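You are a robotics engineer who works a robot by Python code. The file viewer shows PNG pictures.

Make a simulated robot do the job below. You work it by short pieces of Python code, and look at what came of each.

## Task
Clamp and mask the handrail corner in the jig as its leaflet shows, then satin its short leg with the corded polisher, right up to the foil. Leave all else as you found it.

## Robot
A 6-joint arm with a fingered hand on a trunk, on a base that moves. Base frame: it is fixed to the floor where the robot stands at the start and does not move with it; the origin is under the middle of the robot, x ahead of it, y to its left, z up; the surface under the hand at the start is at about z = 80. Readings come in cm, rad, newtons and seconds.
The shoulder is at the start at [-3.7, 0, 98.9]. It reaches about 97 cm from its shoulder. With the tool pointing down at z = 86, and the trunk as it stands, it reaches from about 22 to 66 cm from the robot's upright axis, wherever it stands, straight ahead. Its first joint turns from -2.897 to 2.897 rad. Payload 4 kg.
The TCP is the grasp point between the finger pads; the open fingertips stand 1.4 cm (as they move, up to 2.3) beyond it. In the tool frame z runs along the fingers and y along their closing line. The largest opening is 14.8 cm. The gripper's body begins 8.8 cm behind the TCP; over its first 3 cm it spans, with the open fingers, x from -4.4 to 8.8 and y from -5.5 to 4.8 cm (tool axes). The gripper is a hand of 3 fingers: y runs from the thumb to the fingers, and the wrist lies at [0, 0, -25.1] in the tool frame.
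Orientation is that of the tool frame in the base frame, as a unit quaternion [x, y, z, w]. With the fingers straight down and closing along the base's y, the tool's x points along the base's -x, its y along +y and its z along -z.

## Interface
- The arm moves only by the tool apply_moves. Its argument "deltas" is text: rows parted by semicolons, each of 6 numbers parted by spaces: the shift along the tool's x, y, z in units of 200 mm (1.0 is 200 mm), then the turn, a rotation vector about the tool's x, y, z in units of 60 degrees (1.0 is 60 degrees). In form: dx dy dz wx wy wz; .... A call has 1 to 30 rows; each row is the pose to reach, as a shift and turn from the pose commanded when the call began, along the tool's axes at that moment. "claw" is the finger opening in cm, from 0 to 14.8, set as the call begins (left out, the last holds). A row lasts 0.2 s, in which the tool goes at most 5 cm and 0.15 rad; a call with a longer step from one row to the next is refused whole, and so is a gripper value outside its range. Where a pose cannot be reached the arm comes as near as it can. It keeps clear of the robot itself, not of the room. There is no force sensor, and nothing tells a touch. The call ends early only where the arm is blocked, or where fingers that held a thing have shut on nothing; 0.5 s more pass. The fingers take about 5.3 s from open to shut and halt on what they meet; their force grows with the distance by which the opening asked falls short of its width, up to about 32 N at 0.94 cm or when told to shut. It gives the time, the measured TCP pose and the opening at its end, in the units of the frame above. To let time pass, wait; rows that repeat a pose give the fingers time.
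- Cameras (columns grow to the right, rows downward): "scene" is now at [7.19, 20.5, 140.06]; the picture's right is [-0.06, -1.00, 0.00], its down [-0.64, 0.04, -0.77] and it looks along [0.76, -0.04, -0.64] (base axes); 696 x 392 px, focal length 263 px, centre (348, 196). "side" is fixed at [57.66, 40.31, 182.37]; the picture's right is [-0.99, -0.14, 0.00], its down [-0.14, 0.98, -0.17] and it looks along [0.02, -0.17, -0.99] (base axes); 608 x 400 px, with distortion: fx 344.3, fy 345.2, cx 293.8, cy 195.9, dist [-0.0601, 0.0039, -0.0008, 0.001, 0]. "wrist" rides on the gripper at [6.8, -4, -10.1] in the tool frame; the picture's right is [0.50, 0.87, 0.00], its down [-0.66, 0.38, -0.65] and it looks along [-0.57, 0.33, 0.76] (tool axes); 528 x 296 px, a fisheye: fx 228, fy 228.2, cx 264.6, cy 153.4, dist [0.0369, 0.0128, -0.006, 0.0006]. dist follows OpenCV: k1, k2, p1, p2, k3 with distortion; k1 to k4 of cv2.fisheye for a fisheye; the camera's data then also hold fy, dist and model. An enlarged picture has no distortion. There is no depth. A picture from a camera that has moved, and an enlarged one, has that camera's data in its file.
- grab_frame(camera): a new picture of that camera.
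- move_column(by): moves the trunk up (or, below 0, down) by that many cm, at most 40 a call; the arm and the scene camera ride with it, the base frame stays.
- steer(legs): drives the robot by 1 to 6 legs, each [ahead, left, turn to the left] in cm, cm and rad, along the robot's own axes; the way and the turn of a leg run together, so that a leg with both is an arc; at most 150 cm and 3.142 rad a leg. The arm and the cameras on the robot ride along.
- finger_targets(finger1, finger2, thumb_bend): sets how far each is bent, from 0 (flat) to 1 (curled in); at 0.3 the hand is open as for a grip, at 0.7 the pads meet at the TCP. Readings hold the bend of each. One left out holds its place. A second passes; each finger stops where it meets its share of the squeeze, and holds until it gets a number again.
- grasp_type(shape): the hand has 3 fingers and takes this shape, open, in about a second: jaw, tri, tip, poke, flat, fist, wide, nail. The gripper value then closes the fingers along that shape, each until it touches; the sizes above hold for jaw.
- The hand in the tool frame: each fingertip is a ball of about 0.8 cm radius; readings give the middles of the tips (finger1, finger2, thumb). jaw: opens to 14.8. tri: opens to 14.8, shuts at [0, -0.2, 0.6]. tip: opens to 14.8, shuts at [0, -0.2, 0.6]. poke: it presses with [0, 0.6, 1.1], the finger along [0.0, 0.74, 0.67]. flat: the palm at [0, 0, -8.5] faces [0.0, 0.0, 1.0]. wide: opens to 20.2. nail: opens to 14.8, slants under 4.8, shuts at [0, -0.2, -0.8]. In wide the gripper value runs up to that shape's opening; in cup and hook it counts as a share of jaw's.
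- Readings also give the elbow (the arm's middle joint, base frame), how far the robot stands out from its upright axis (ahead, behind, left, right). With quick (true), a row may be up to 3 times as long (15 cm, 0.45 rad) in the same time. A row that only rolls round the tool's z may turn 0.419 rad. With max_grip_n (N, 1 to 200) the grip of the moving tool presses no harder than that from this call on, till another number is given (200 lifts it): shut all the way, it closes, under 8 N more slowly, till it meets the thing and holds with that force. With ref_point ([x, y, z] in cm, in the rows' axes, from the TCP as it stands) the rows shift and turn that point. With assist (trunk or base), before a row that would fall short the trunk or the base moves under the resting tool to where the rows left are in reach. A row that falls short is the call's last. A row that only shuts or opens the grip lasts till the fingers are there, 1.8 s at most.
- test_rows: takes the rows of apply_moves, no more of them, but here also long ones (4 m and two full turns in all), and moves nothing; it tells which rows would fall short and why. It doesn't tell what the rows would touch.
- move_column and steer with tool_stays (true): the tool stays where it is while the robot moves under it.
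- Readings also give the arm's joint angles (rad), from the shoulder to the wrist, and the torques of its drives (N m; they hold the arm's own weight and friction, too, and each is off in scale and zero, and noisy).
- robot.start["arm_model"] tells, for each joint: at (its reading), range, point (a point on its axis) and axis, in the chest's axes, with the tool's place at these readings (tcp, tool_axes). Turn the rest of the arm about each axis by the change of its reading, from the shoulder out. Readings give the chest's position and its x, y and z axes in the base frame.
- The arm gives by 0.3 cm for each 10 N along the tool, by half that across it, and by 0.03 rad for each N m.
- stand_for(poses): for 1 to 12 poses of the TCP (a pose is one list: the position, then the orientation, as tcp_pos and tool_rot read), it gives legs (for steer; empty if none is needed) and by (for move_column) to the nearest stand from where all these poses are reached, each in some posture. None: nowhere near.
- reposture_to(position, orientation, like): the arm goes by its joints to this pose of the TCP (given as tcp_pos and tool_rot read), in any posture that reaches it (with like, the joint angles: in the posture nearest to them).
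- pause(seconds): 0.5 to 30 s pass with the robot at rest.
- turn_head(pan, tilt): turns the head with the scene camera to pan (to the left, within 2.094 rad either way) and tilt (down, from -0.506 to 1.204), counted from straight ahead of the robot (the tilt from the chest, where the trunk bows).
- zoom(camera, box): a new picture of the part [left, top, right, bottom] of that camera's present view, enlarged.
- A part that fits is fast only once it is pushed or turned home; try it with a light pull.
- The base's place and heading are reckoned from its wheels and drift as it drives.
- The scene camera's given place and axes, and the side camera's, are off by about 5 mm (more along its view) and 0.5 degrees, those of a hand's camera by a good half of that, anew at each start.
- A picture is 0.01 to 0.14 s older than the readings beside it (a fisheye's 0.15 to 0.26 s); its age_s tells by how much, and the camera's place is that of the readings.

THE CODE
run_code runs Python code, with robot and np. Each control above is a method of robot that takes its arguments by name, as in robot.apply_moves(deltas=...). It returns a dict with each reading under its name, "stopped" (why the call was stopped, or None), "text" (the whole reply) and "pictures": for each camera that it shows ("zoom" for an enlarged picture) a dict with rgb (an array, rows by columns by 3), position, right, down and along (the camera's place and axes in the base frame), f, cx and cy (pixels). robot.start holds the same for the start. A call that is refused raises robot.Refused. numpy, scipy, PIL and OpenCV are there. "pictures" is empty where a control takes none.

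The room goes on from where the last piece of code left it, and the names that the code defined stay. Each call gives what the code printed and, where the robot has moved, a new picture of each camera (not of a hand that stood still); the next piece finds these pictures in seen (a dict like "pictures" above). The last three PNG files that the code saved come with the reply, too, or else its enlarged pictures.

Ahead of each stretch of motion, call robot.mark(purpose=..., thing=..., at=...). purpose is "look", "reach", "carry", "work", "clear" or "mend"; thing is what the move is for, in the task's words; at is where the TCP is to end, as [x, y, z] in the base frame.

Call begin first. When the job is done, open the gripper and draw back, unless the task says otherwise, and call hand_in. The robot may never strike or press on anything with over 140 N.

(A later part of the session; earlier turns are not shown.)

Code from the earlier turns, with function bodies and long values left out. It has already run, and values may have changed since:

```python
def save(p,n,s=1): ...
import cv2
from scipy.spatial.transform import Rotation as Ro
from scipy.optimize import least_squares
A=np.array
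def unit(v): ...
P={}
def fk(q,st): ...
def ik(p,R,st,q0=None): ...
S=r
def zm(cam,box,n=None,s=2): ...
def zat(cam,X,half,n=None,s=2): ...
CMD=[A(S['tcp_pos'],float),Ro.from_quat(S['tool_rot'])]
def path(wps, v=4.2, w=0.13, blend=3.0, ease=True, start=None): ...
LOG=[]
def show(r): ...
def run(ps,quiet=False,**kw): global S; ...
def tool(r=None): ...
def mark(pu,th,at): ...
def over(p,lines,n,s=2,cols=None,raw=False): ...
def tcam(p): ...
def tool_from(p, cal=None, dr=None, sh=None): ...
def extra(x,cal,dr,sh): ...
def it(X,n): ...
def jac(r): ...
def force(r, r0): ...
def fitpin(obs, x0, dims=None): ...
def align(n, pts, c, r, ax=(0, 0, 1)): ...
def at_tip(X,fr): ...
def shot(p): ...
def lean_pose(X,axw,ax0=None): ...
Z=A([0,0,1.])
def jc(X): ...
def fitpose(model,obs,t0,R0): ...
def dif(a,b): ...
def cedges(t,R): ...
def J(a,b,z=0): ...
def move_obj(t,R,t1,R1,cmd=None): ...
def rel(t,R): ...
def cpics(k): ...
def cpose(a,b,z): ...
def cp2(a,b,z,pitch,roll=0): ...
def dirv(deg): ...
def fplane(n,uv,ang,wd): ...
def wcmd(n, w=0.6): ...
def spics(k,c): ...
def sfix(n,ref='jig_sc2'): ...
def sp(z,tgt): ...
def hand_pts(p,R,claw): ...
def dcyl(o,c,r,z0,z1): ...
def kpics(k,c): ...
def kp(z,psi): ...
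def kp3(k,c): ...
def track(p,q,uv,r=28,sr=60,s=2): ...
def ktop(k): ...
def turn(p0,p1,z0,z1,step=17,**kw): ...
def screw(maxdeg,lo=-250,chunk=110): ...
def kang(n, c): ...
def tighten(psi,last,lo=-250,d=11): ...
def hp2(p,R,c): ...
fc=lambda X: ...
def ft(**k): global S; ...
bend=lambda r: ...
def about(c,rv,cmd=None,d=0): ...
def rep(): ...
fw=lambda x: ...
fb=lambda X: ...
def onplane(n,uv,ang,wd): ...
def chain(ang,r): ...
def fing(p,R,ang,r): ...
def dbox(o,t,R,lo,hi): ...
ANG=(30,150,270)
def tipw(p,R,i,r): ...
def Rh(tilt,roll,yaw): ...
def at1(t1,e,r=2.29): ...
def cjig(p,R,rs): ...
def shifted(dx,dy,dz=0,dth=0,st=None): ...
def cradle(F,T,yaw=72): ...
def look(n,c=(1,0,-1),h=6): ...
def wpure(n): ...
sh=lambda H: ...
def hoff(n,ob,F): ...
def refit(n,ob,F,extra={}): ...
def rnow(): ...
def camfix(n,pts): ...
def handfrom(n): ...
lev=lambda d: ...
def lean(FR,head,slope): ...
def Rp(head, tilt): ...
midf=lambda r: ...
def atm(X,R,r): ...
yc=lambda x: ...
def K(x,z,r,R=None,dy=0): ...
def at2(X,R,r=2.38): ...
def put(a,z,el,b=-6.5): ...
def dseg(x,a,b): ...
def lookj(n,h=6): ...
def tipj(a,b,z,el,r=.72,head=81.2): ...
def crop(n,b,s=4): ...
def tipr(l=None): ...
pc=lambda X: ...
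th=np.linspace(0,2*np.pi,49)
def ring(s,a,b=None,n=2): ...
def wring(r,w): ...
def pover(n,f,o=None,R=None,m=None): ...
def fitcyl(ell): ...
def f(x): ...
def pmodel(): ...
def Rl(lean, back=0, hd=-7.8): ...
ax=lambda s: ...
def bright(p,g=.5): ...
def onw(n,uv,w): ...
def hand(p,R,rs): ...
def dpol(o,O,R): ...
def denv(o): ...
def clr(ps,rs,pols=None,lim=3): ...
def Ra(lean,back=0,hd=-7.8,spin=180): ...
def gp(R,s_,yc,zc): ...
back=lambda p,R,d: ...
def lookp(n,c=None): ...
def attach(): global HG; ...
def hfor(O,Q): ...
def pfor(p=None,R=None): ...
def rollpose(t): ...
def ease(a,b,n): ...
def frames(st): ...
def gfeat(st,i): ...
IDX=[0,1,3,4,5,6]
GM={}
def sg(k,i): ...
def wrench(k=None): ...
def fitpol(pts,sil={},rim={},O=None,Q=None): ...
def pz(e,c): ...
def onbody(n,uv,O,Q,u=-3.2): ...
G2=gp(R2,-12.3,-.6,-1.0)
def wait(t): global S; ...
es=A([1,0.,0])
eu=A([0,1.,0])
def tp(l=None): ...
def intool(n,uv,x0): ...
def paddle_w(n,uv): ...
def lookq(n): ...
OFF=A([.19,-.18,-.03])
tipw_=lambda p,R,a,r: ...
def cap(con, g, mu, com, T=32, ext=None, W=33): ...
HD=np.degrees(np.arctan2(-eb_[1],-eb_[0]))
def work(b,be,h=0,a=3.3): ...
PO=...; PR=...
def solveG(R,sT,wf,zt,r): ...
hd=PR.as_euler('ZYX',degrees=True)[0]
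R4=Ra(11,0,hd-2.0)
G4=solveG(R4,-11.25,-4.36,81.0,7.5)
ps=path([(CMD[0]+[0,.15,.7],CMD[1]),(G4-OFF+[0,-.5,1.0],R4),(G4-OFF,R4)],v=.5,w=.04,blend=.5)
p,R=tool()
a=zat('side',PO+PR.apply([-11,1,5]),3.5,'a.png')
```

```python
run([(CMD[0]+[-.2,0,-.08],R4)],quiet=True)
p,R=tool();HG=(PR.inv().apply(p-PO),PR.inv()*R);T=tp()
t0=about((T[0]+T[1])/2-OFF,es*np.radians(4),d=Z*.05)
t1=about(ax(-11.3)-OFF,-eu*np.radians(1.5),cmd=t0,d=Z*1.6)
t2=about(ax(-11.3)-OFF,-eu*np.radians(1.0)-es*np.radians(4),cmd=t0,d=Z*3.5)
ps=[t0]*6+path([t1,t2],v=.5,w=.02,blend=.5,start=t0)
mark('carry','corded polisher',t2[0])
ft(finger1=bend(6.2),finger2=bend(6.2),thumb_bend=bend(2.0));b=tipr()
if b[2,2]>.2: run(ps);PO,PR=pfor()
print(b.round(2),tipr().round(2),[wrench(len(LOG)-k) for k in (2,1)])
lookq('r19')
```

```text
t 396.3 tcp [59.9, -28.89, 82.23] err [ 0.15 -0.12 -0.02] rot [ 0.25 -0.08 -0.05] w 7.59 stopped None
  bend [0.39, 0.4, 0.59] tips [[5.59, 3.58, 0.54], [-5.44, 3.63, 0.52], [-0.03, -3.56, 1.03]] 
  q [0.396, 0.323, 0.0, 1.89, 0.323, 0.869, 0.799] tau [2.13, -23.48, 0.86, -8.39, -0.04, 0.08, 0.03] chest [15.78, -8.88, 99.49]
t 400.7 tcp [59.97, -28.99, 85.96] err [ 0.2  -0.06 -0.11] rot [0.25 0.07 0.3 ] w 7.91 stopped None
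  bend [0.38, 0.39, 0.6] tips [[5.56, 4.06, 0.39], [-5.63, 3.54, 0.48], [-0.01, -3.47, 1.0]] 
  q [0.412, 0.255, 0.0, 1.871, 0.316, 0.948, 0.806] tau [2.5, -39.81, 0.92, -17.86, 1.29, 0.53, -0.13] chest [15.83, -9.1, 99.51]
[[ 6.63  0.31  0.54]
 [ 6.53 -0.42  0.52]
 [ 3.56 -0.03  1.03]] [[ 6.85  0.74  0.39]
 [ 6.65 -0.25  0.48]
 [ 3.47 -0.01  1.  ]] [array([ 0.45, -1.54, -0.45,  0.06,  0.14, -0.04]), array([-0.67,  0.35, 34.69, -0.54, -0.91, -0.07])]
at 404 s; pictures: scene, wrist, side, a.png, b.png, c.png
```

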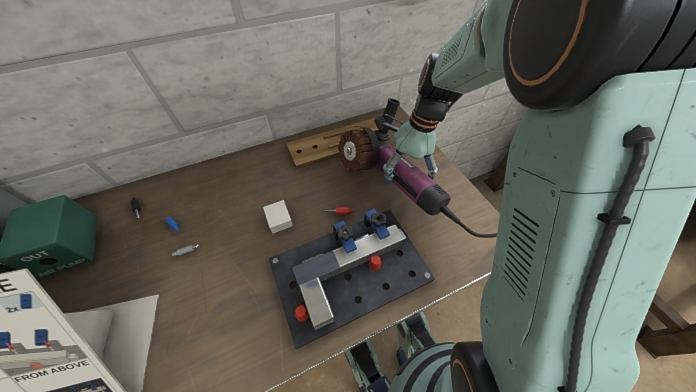

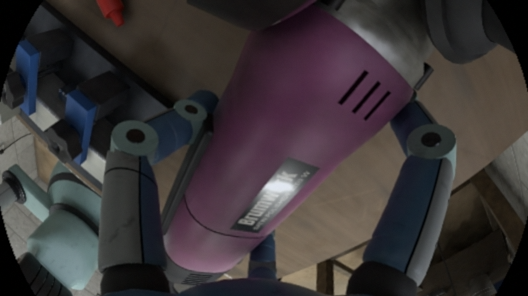

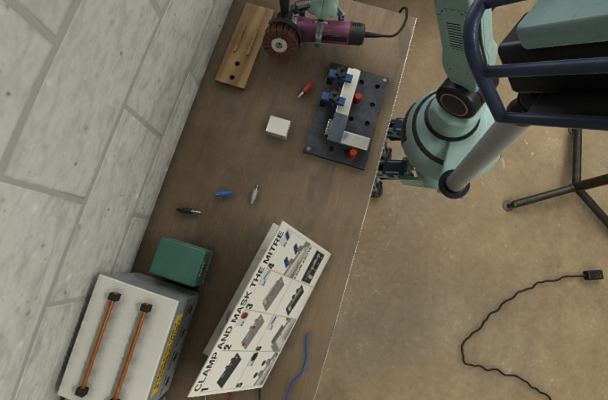

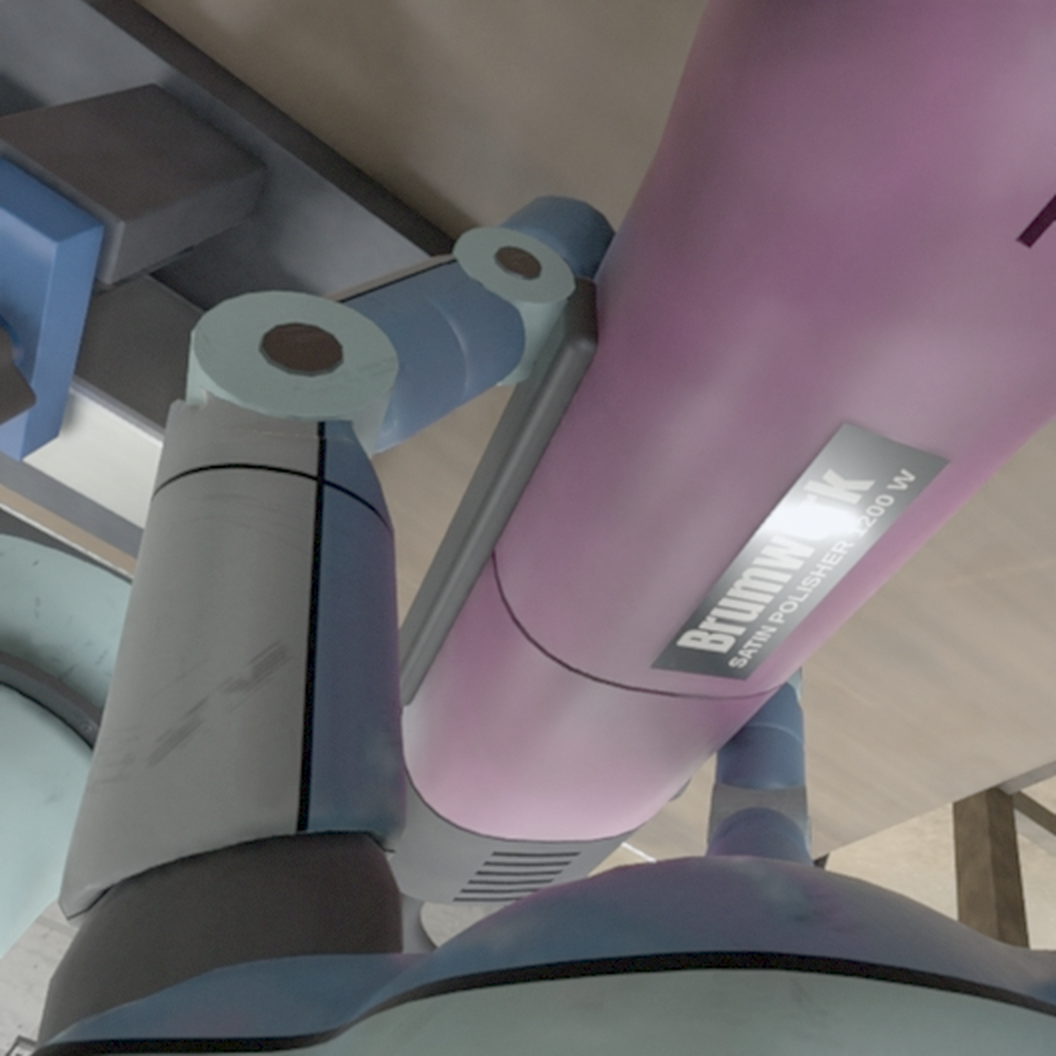

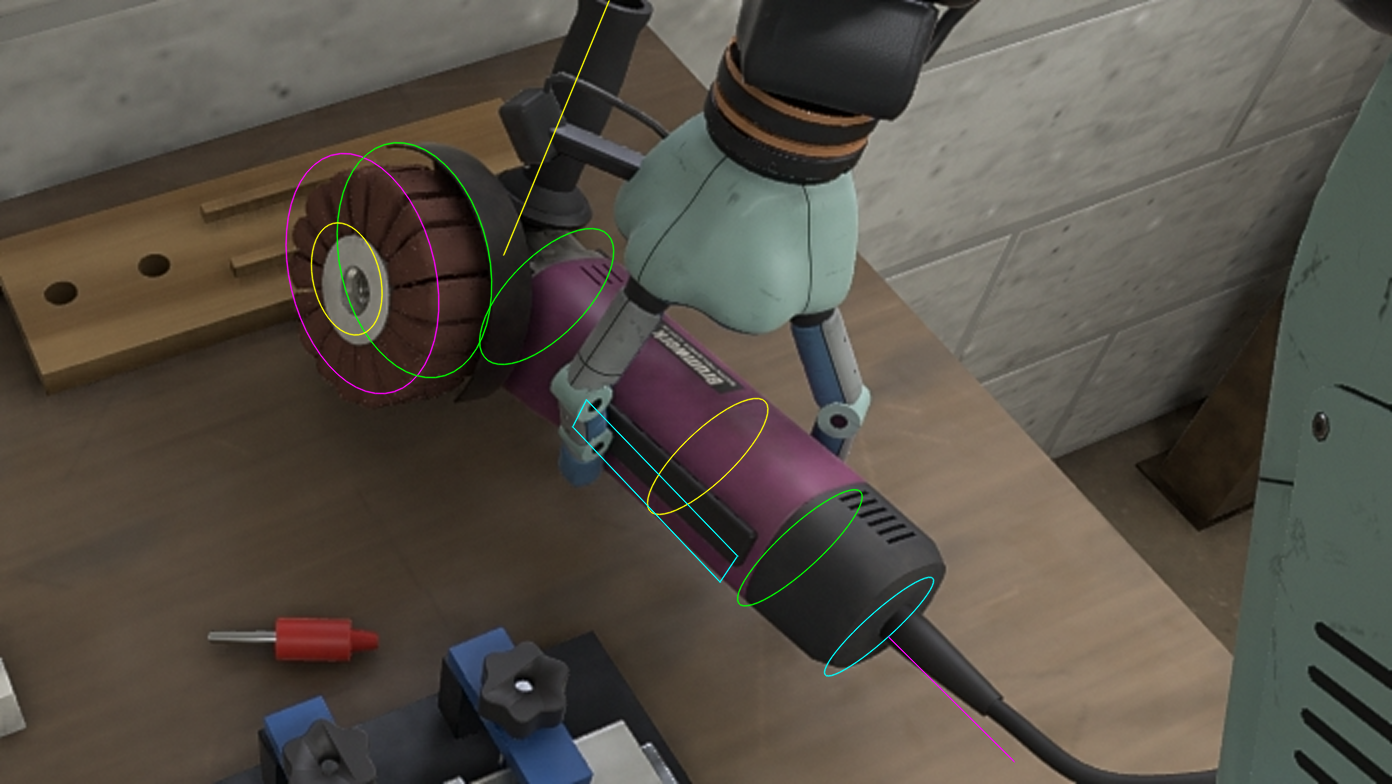

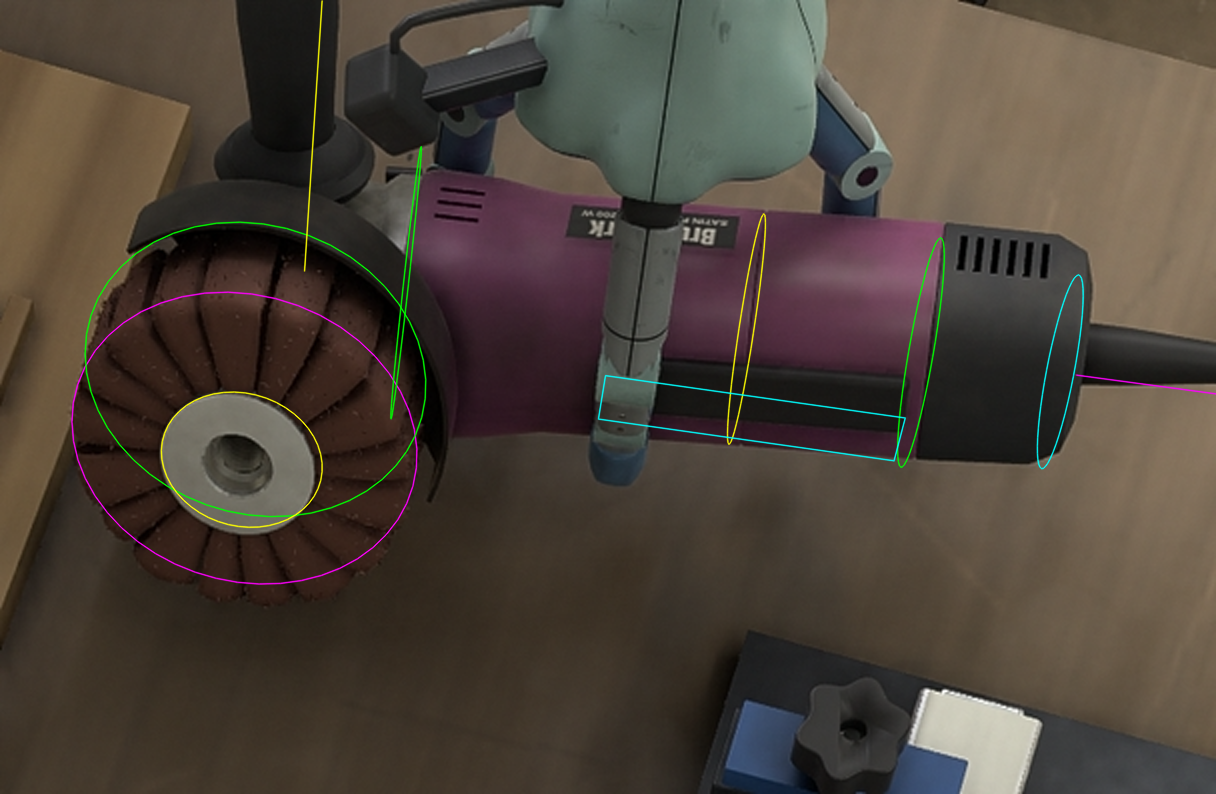

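```python
print(PO,PR.as_euler('ZYX',degrees=True))
PO,PR=fitpol({'r19d':{'hub':(238,463),'RR':(906,384),'RL':(902,430),'bFB':(569,206),'bFT':(567,237),'bRB':(740,218),'bRT':(736,250)},
 'r19s':{'hub':(355,290),'RR':(754,533),'RL':(740,566),'bRB':(738,383),'bRT':(709,392)},
 'r19':{'bFT':(844,422),'bFB':(949,461),'bRT':(652,665),'bRB':(745,679),'FR':(570,345)}},
 {'r19d':[(945,224),(917,459),(765,213)],'r19':[(770,693),(1040,425)],'r19s':[(866,484),(745,595)]},
 {'r19d':[(161,455),(315,471),(231,393),(245,534)]})
print([ax(s_).round(2) for s_ in (0,-4.5,-24)],[pc(x).round(2).tolist() for x in tp()])
print('wheel low',[(PR.apply(wring(r,w))+PO)[:,2].min().round(2) for r,w in((5.25,4.4),(5.25,8.4))])
print((tool()[1].inv()*PR).as_matrix().round(2))
p,R=tool();HG=(PR.inv().apply(p-PO),PR.inv()*R)
WB=[130,0,430,296]
P['w0']=zm('wrist',WB);save(bright(P['w0'],.6),'a.png',2)
a=zat('wrist',tp()[0]+[0,0,1],3);save(bright(a,.5),'b.png',2)
def loadfit(ks,com0=None):
    # weight and centre of mass (tool frame) from the drive torques
    def f(x):
        res=[]
        for k in ks:
            l=LOG[k];R=Ro.from_quat(l['tool_rot']);F=A([0,0,x[0]]);w=np.r_[F,np.cross(R.apply([x[1],x[2],-1.3])/100,F)]
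            d=A([l['joint torques'][i]-GM[i]@(gfeat(l,i)+[1,0]) for i in IDX]);res+=list((jac(l)[:,IDX].T@w-d)/A([.6,.9,.7,.12,.14,.05]))
        return A(res)
    s=least_squares(f,[33,1,-1]);return s.x.round(2),s.fun.round(1)
print(loadfit([len(LOG)-1]))
```

```text
[ 71.45 -28.59  87.9 ] [  1.67  -3.06 -73.97]
fit [ 71.26 -28.8   85.82] [  1.4   4.4 -66.9] sd 0.13 max 0.33
[array([ 71.26, -28.8 ,  85.82]), array([ 66.77, -28.91,  86.16]), array([ 47.34, -29.4 ,  87.66])] [[-5.72, -0.28, -4.18], [-16.85, 0.98, -3.84], [-11.16, 2.39, 2.99]]
wheel low [np.float64(82.72), np.float64(84.28)]
[[ 1.   -0.09  0.01]
 [-0.01 -0.2  -0.98]
 [ 0.1   0.97 -0.2 ]]
(array([34.8 ,  2.04,  1.02]), array([-0.2,  0.5, -0.7, -0.4,  0.4, -0.8]))
at 408 s; pictures: a.png, b.png
```

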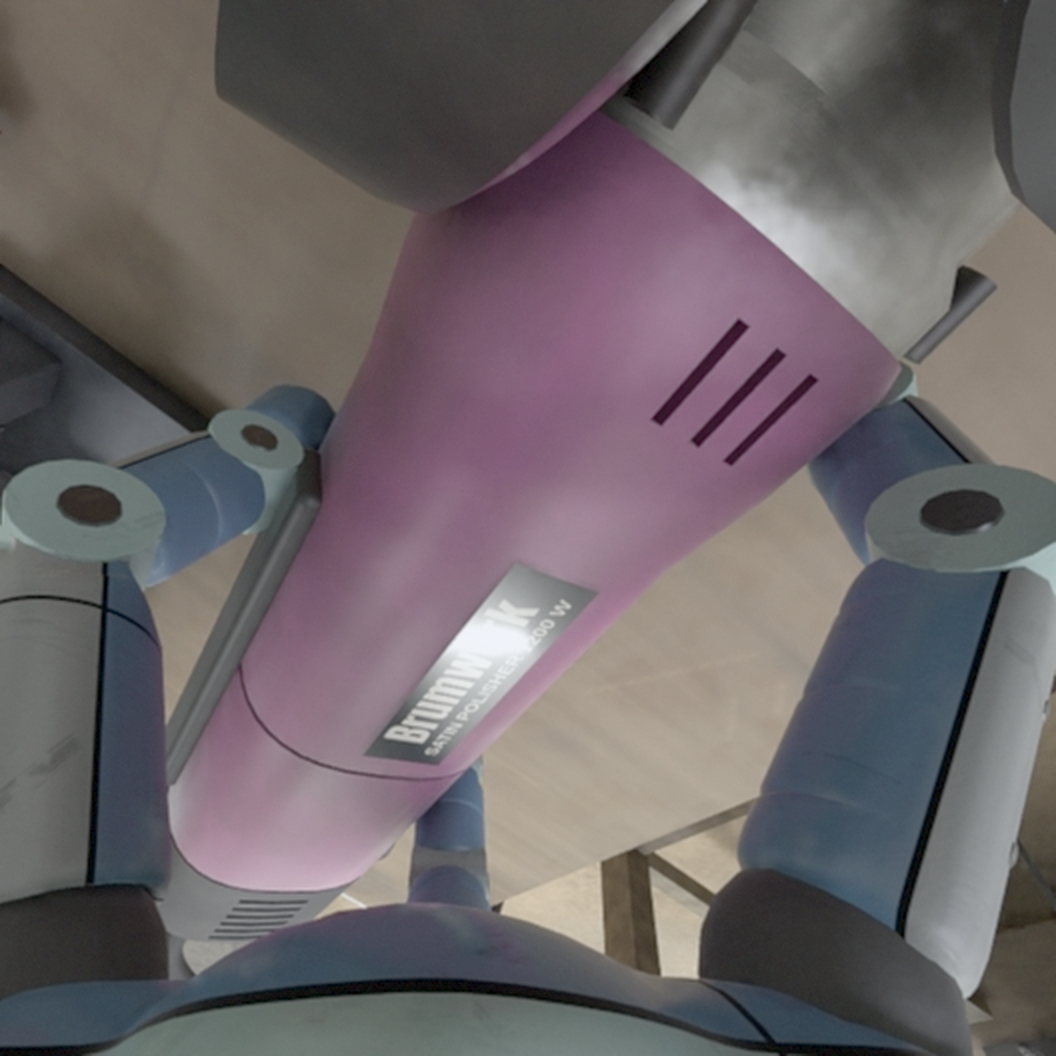

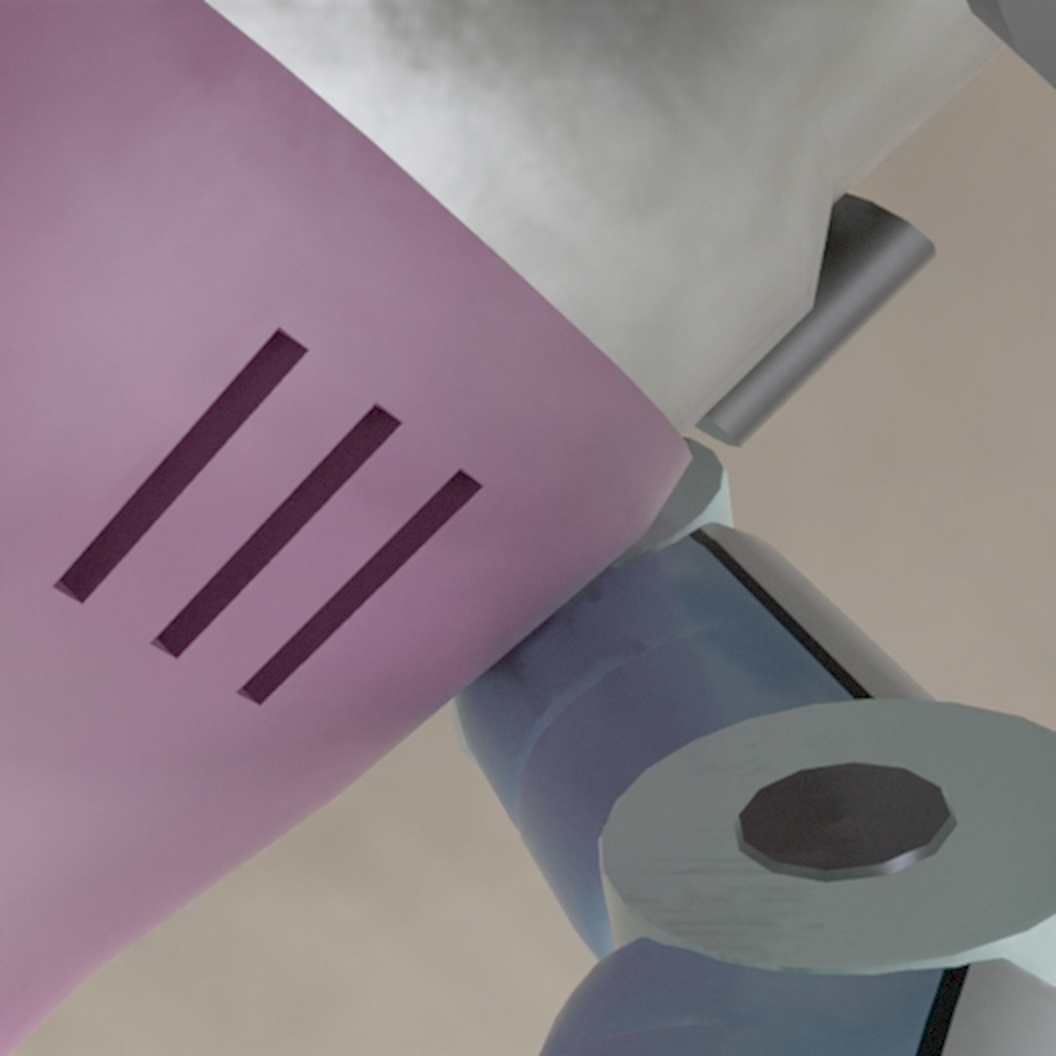

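```python
con=[((-11.2,.9,3.4),(0,-.35,-.94)),((-5.6,-.7,-3.55),(0,.2,.98)),((-17,-.7,-3.1),(0,.22,.97))]
CH=unit(A(con[0][0])-(A(con[1][0])+A(con[2][0]))/2)
for com in(A([-9.2,-.3,.3]),A([-9.2,-.3,1.1])):
    print('now',[cap(con,PR.inv().apply(-Z),mu,com,W=34) for mu in(.5,.6,.7,.8,1)])
    for be in(0,20,35,50,65,80):
        g=A([np.sin(np.radians(be)),np.cos(np.radians(be)),0]);x=5.25*g+[0,0,6.5];t=A([g[1],-g[0],0])
        print('  ',be,[cap(con,Ro.from_euler('ZYX',[0,be,ro],degrees=True).inv().apply(-Z),.8,com,W=34) for ro in(-67,-78,-90)],[cap(con,g,.8,com,W=34,ext=np.r_[f,np.cross(x,f)]) for f in(-g,-g+.4*t,-g-.4*t)])
FE=[(520,563),(599,592),(365,752),(438,763),(740,320),(657,421),(813,378),(733,462),(305,500),(88,505),(960,513)]
def slip(n,ref='w0'):
    P[n]=zm('wrist',WB);g=lambda p:cv2.Laplacian(cv2.GaussianBlur(np.log(p['rgb'].astype(np.float32)[...,0]+8),(0,0),1.2),cv2.CV_32F)
    a,b=g(P[ref]),g(P[n]);o=[]
    for u,v in FE[:9]:
        u//=2;v//=2;h=14;m=45
        c=cv2.matchTemplate(b[v-m:v+m+1,u-m:u+m+1],a[v-h:v+h+1,u-h:u+h+1],cv2.TM_CCOEFF_NORMED);y,x=np.unravel_index(c.argmax(),c.shape);o.append((int(x-m+h),int(y-m+h),round(float(c.max()),1)))
    print('slip px',o)
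slip('w1');print(P['w0']['f'])
```

```text
now [0.82, 1.03, 1.28, 1.5, 1.89]
   0 [1.5, 1.32, 1.15] [10.94, 9.46, 12.96]
   20 [1.41, 1.19, 1.06] [14.16, 10.78, 20.59]
   35 [1.38, 1.2, 1.08] [18.53, 12.23, 34.65]
   50 [1.46, 1.3, 1.18] [23.92, 13.89, 41.98]
   65 [1.48, 1.46, 1.4] [29.25, 15.7, 35.04]
   80 [1.48, 1.48, 1.48] [37.27, 16.58, 20.57]
now [0.9, 1.07, 1.22, 1.37, 1.66]
   0 [1.36, 1.42, 1.31] [13.08, 11.23, 15.65]
   20 [1.46, 1.38, 1.2] [15.86, 12.0, 23.34]
   35 [1.52, 1.37, 1.21] [19.23, 12.89, 35.77]
   50 [1.5, 1.47, 1.32] [24.36, 14.34, 45.28]
   65 [1.5, 1.47, 1.46] [30.49, 16.36, 38.27]
   80 [1.47, 1.46, 1.46] [40.62, 17.64, 22.57]
slip px [(0, 0, 1.0), (0, 0, 1.0), (0, 0, 1.0), (0, 0, 1.0), (0, 0, 1.0), (0, 0, 1.0), (0, 0, 1.0), (0, 0, 1.0), (0, 0, 1.0)]
290.8
at 410 s; pictures: 969_zoom.png
```

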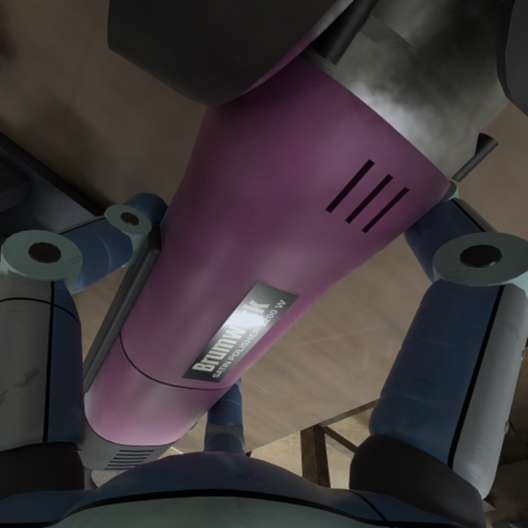

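```python
zm('side',[350,0,560,230],'a.png')
zm('scene',[300,200,696,392],'b.png')
def armchk(O,Q,st,q0=(0,.3,0,1.7,0,1.6,1.4)):
    p,R=hfor(O,Q);q,e=ik(p,R,st,q0);pts_=fk(q,st)[2]
    X=A([O+Q.apply([s_,0,0]) for s_ in(-25,-32,-38)])
    d=lambda a,b:[int(np.linalg.norm(x-a-np.clip((x-a)@(b-a)/((b-a)@(b-a)),0,1)*(b-a))) for x in X]
    return q.round(2),e,'upper',d(pts_[1],pts_[3]),'fore',d(pts_[3],pts_[5]),'elbow',pts_[3].round(0),'boot',X[1].round(0)
E=lambda *e:Ro.from_euler('ZYX',e,degrees=True)
for dx,dz in((0,0),(0,12),(-10,12)):
    st=shifted(dx,0,dz);print(dx,dz)
    for O,Q in[(A([58,-30,87]),E(5,35,-70)),(A([48,-31,87.3]),E(0,58,-78)),work(-5,60),work(4,60),work(-5,68),work(4,68)]: print('  ',*armchk(O,Q,st))
```

```text
0 0
   [ 0.39  0.21  0.    1.81 -0.1   1.44  1.03] 0.0 upper [25, 21, 20] fore [24, 25, 26] elbow [ 35. -17. 132.] boot [ 32. -32. 105.]
   [ 0.34  0.23  0.    1.86 -0.34  1.69  1.17] 0.0 upper [20, 17, 17] fore [20, 19, 19] elbow [ 36. -16. 131.] boot [ 31. -31. 114.]
   [-0.41  0.14  0.    1.93  0.08  1.83  1.87] 0.0 upper [13, 9, 8] fore [17, 14, 13] elbow [ 35.  -8. 133.] boot [ 33.  -0. 118.]
   [-0.51 -0.03  0.    2.2   0.15  1.73  1.95] 0.0 upper [11, 10, 12] fore [19, 18, 17] elbow [ 29. -10. 135.] boot [ 24.   1. 118.]
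   [-0.38  0.24  0.    1.85  0.09  1.95  1.83] 0.0 upper [12, 8, 7] fore [14, 11, 9] elbow [ 38.  -8. 131.] boot [ 37.  -1. 120.]
   [-0.47  0.07  0.    2.13  0.16  1.83  1.89] 0.0 upper [10, 9, 10] fore [17, 15, 13] elbow [ 32.  -9. 134.] boot [ 28.   0. 120.]
0 12
   [ 0.37  0.41  0.    1.9  -0.11  1.15  1.07] 0.0 upper [29, 25, 22] fore [26, 28, 30] elbow [ 41. -20. 140.] boot [ 32. -32. 105.]
   [ 0.32  0.45  0.    1.92 -0.33  1.43  1.28] 0.0 upper [23, 19, 17] fore [23, 23, 24] elbow [ 42. -19. 139.] boot [ 31. -31. 114.]
   [-0.39  0.36  0.    2.01  0.06  1.53  1.83] 0.0 upper [15, 10, 8] fore [22, 21, 20] elbow [ 41.  -7. 141.] boot [ 33.  -0. 118.]
   [-0.48  0.23  0.    2.29  0.13  1.38  1.88] 0.0 upper [11, 9, 11] fore [24, 24, 24] elbow [ 37.  -7. 144.] boot [ 24.   1. 118.]
   [-0.36  0.45  0.    1.91  0.07  1.68  1.79] 0.0 upper [14, 9, 7] fore [19, 17, 16] elbow [ 44.  -7. 138.] boot [ 37.  -1. 120.]
   [-0.44  0.33  0.    2.2   0.13  1.51  1.82] 0.0 upper [11, 9, 9] fore [22, 21, 21] elbow [ 40.  -6. 142.] boot [ 28.   0. 120.]
-10 12
   [ 0.3   0.59  0.    1.51 -0.08  1.36  1.11] 0.0 upper [31, 27, 24] fore [24, 25, 26] elbow [ 36. -20. 135.] boot [ 32. -32. 105.]
   [ 0.26  0.63  0.    1.54 -0.29  1.64  1.25] 0.0 upper [24, 19, 16] fore [20, 19, 19] elbow [ 37. -19. 134.] boot [ 31. -31. 114.]
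   [-0.32  0.53  0.    1.65  0.01  1.72  1.79] 0.0 upper [18, 12, 8] fore [18, 16, 15] elbow [ 36.  -5. 136.] boot [ 33.  -0. 118.]
   [-0.38  0.38  0.    1.98  0.05  1.55  1.83] 0.0 upper [15, 10, 8] fore [21, 20, 20] elbow [ 32.  -5. 140.] boot [ 24.   1. 118.]
   [-0.3   0.63  0.    1.53  0.02  1.89  1.75] 0.0 upper [16, 10, 6] fore [15, 12, 10] elbow [ 39.  -5. 133.] boot [ 37.  -1. 120.]
   [-0.35  0.47  0.    1.88  0.07  1.7   1.78] 0.0 upper [15, 10, 7] fore [19, 17, 15] elbow [ 35.  -5. 138.] boot [ 28.   0. 120.]
at 412 s; pictures: a.png, b.png
```

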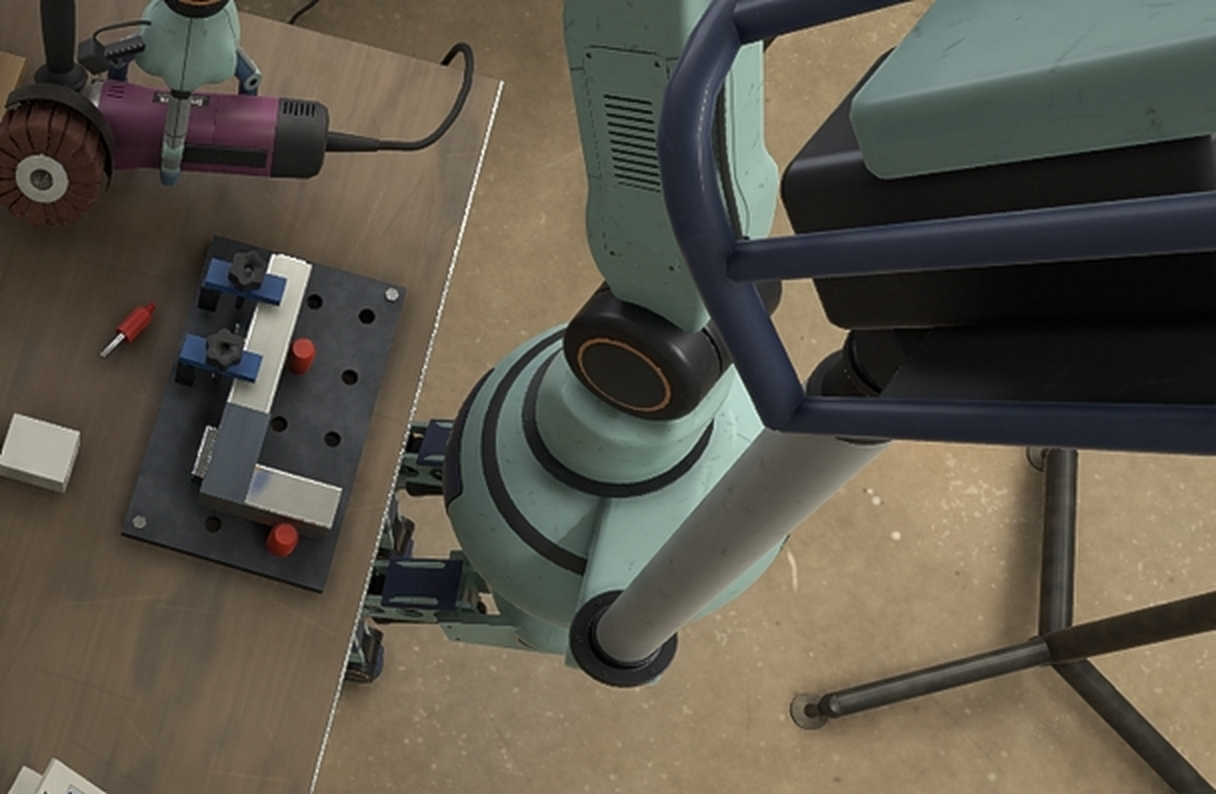

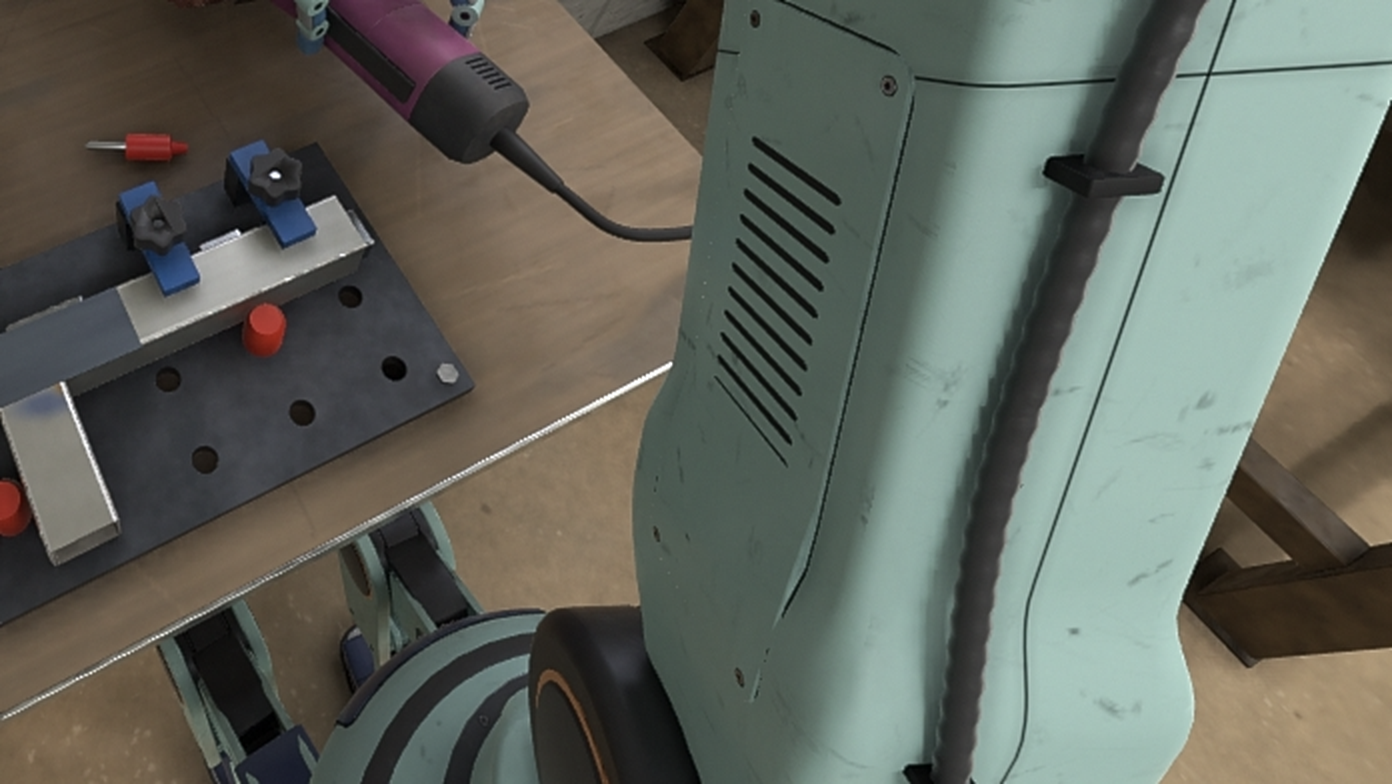

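```python
def ppath(wps,v,w,blend=3):
    return path(wps,v=v,w=w,blend=blend,start=pfor())
def polpts(O,Q):
    L=[wring(5.3,4.4),wring(5.3,8.4),ring(-4.2,3.85),ring(0,3.2),ring(3,2),ring(-15,3.3),ring(-24.5,3.3),A([[-1+1.7*np.cos(a),u,1.7*np.sin(a)] for a in th[::6] for u in(-6,-10,-14)])]
    ga=np.radians(np.linspace(154,306,16));L+=[np.c_[6.15*np.cos(ga),6.15*np.sin(ga),ga*0+w] for w in(3.7,6)]
    X=Q.apply(np.vstack(L))+O;return np.c_[X,X[:,0]*0]
def pclr(pl):
    d=[denv(polpts(*x)) for x in pl];print('polisher:',{k:round(float(min(x[k] for x in d)),2) for k in d[0]})
m1=(A([62,-30,86.1]),E(3,32,-68));m2=(A([47,-31,86.8]),E(4,59,-72))
pl=ppath([m1],1.0,.05);pclr(pl)
mark('carry','corded polisher',hfor(*work(0,60,1.5))[0])
run([hfor(*x) for x in pl]);print(tipr().round(2),wrench());slip('w2');save(bright(P['w2'],.6),'a.png',2)
PO,PR=pfor()
```

```text
polisher: {'table': 2.57, 'jig': 4.76}
t 415.7 tcp [52.01, -30.42, 91.5] err [ 0.13 -0.16  0.02] rot [-0.01  0.15 -0.01] w 7.95 stopped None
  bend [0.37, 0.39, 0.6] tips [[5.67, 3.98, 0.43], [-5.51, 3.5, 0.45], [0.01, -3.58, 1.02]] 
  q [0.382, 0.284, 0.0, 1.71, -0.03, 1.442, 1.044] tau [2.09, -39.21, 0.69, -15.74, -0.24, 2.98, -0.14] chest [15.82, -9.12, 99.51]
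[[ 6.9   0.61  0.43]
 [ 6.52 -0.28  0.45]
 [ 3.58  0.01  1.02]] [-0.89  1.62 33.34 -0.54 -1.9   0.09]
slip px [(1, -4, 0.8), (0, -2, 0.8), (0, -1, 0.9), (0, -1, 0.9), (1, -5, 1.0), (0, -3, 1.0), (1, -4, 1.0), (1, -4, 1.0), (-1, -2, 0.7)]
at 416 s; pictures: scene, wrist, side, a.png
```

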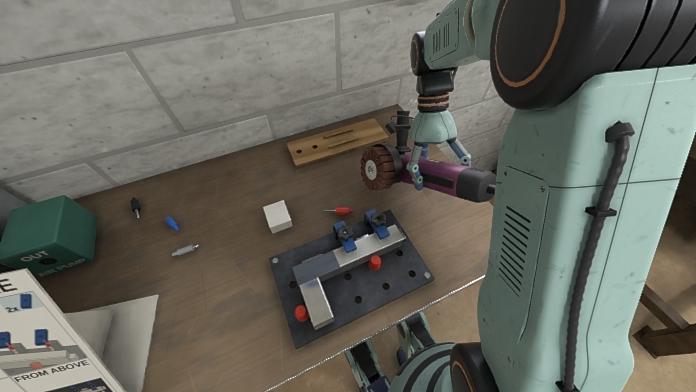

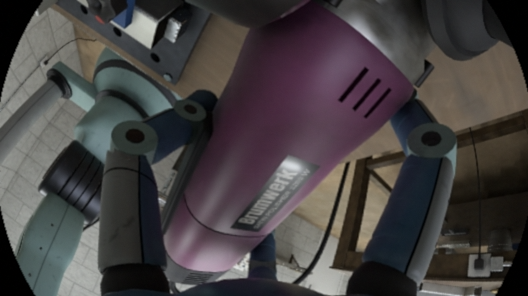

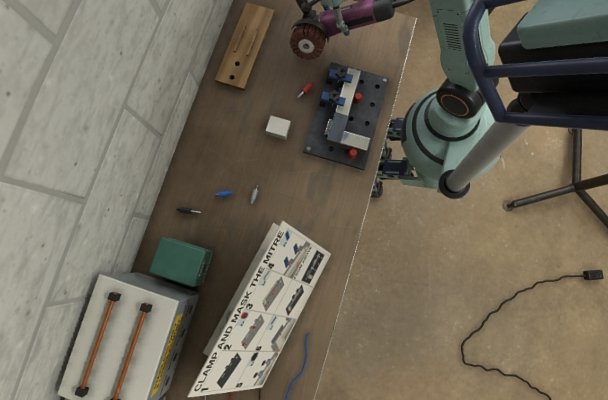

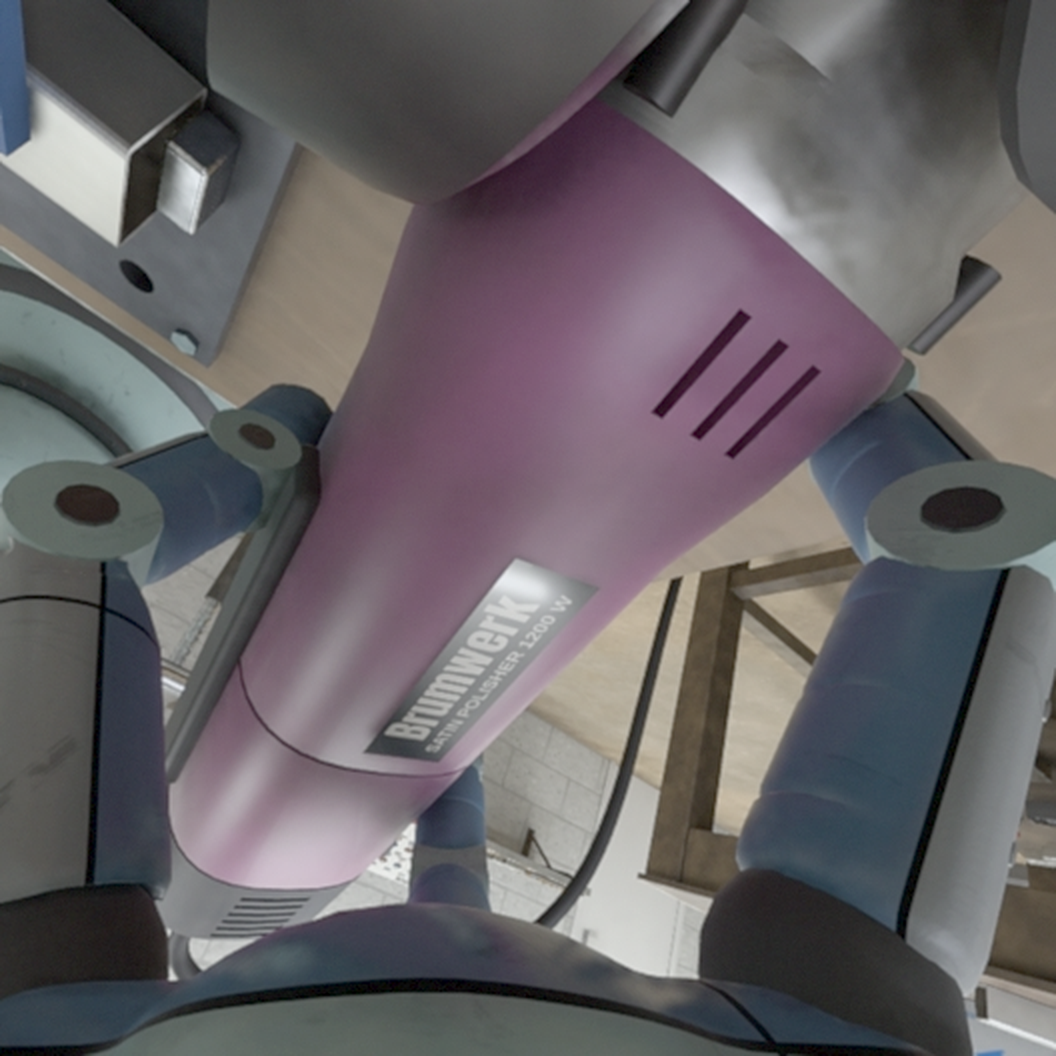

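```python
BE=62
m2=(A([51,-31,86.8]),E(3,56,-72));m3=(A([45,-31,87.6]),E(HD,BE,-90))
pl=ppath([m2,m3],1.1,.05);pclr(pl);print(*armchk(*m2,S));print(*armchk(*m3,S))
run([hfor(*x) for x in pl]);print(tipr().round(2),wrench());slip('w3');save(bright(P['w3'],.6),'a.png',2)
PO,PR=pfor()
P['t1d']=zat('side',PO+[0,3,4],15);pover('t1d','b.png')
a=zat('side',A([70,-26,80]),12,'c.png')
```

```text
polisher: {'table': 2.39, 'jig': 1.52}
[ 0.35  0.29  0.    1.76 -0.27  1.72  1.13] 0.0 upper [21, 18, 17] fore [20, 19, 19] elbow [ 38. -18. 130.] boot [ 33. -32. 113.]
[ 0.29  0.19  0.    1.95 -0.41  1.7   1.28] 0.0 upper [18, 15, 14] fore [19, 18, 17] elbow [ 36. -15. 132.] boot [ 30. -29. 116.]
t 422.3 tcp [39.26, -30.33, 96.92] err [ 0.32 -0.21 -0.33] rot [-0.04  0.01 -0.06] w 7.98 stopped None
  bend [0.37, 0.4, 0.59] tips [[5.78, 3.65, 0.37], [-5.31, 3.4, 0.58], [0.02, -3.69, 1.03]] 
  q [0.293, 0.201, 0.0, 1.943, -0.41, 1.696, 1.276] tau [1.74, -30.41, 0.8, -11.68, -2.2, 5.45, -0.02] chest [15.78, -9.1, 99.5]
[[ 6.83  0.27  0.37]
 [ 6.3  -0.29  0.58]
 [ 3.69  0.02  1.03]] [ 1.08  0.94 30.48  0.07 -1.44  0.1 ]
slip px [(1, -9, 0.5), (0, -7, 0.7), (0, -4, 0.9), (1, -4, 0.9), (-1, -15, 1.0), (-1, -13, 0.9), (1, -15, 1.0), (0, -12, 1.0), (-4, -4, 0.7)]
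at 426 s; pictures: scene, wrist, side, a.png, b.png, c.png
```

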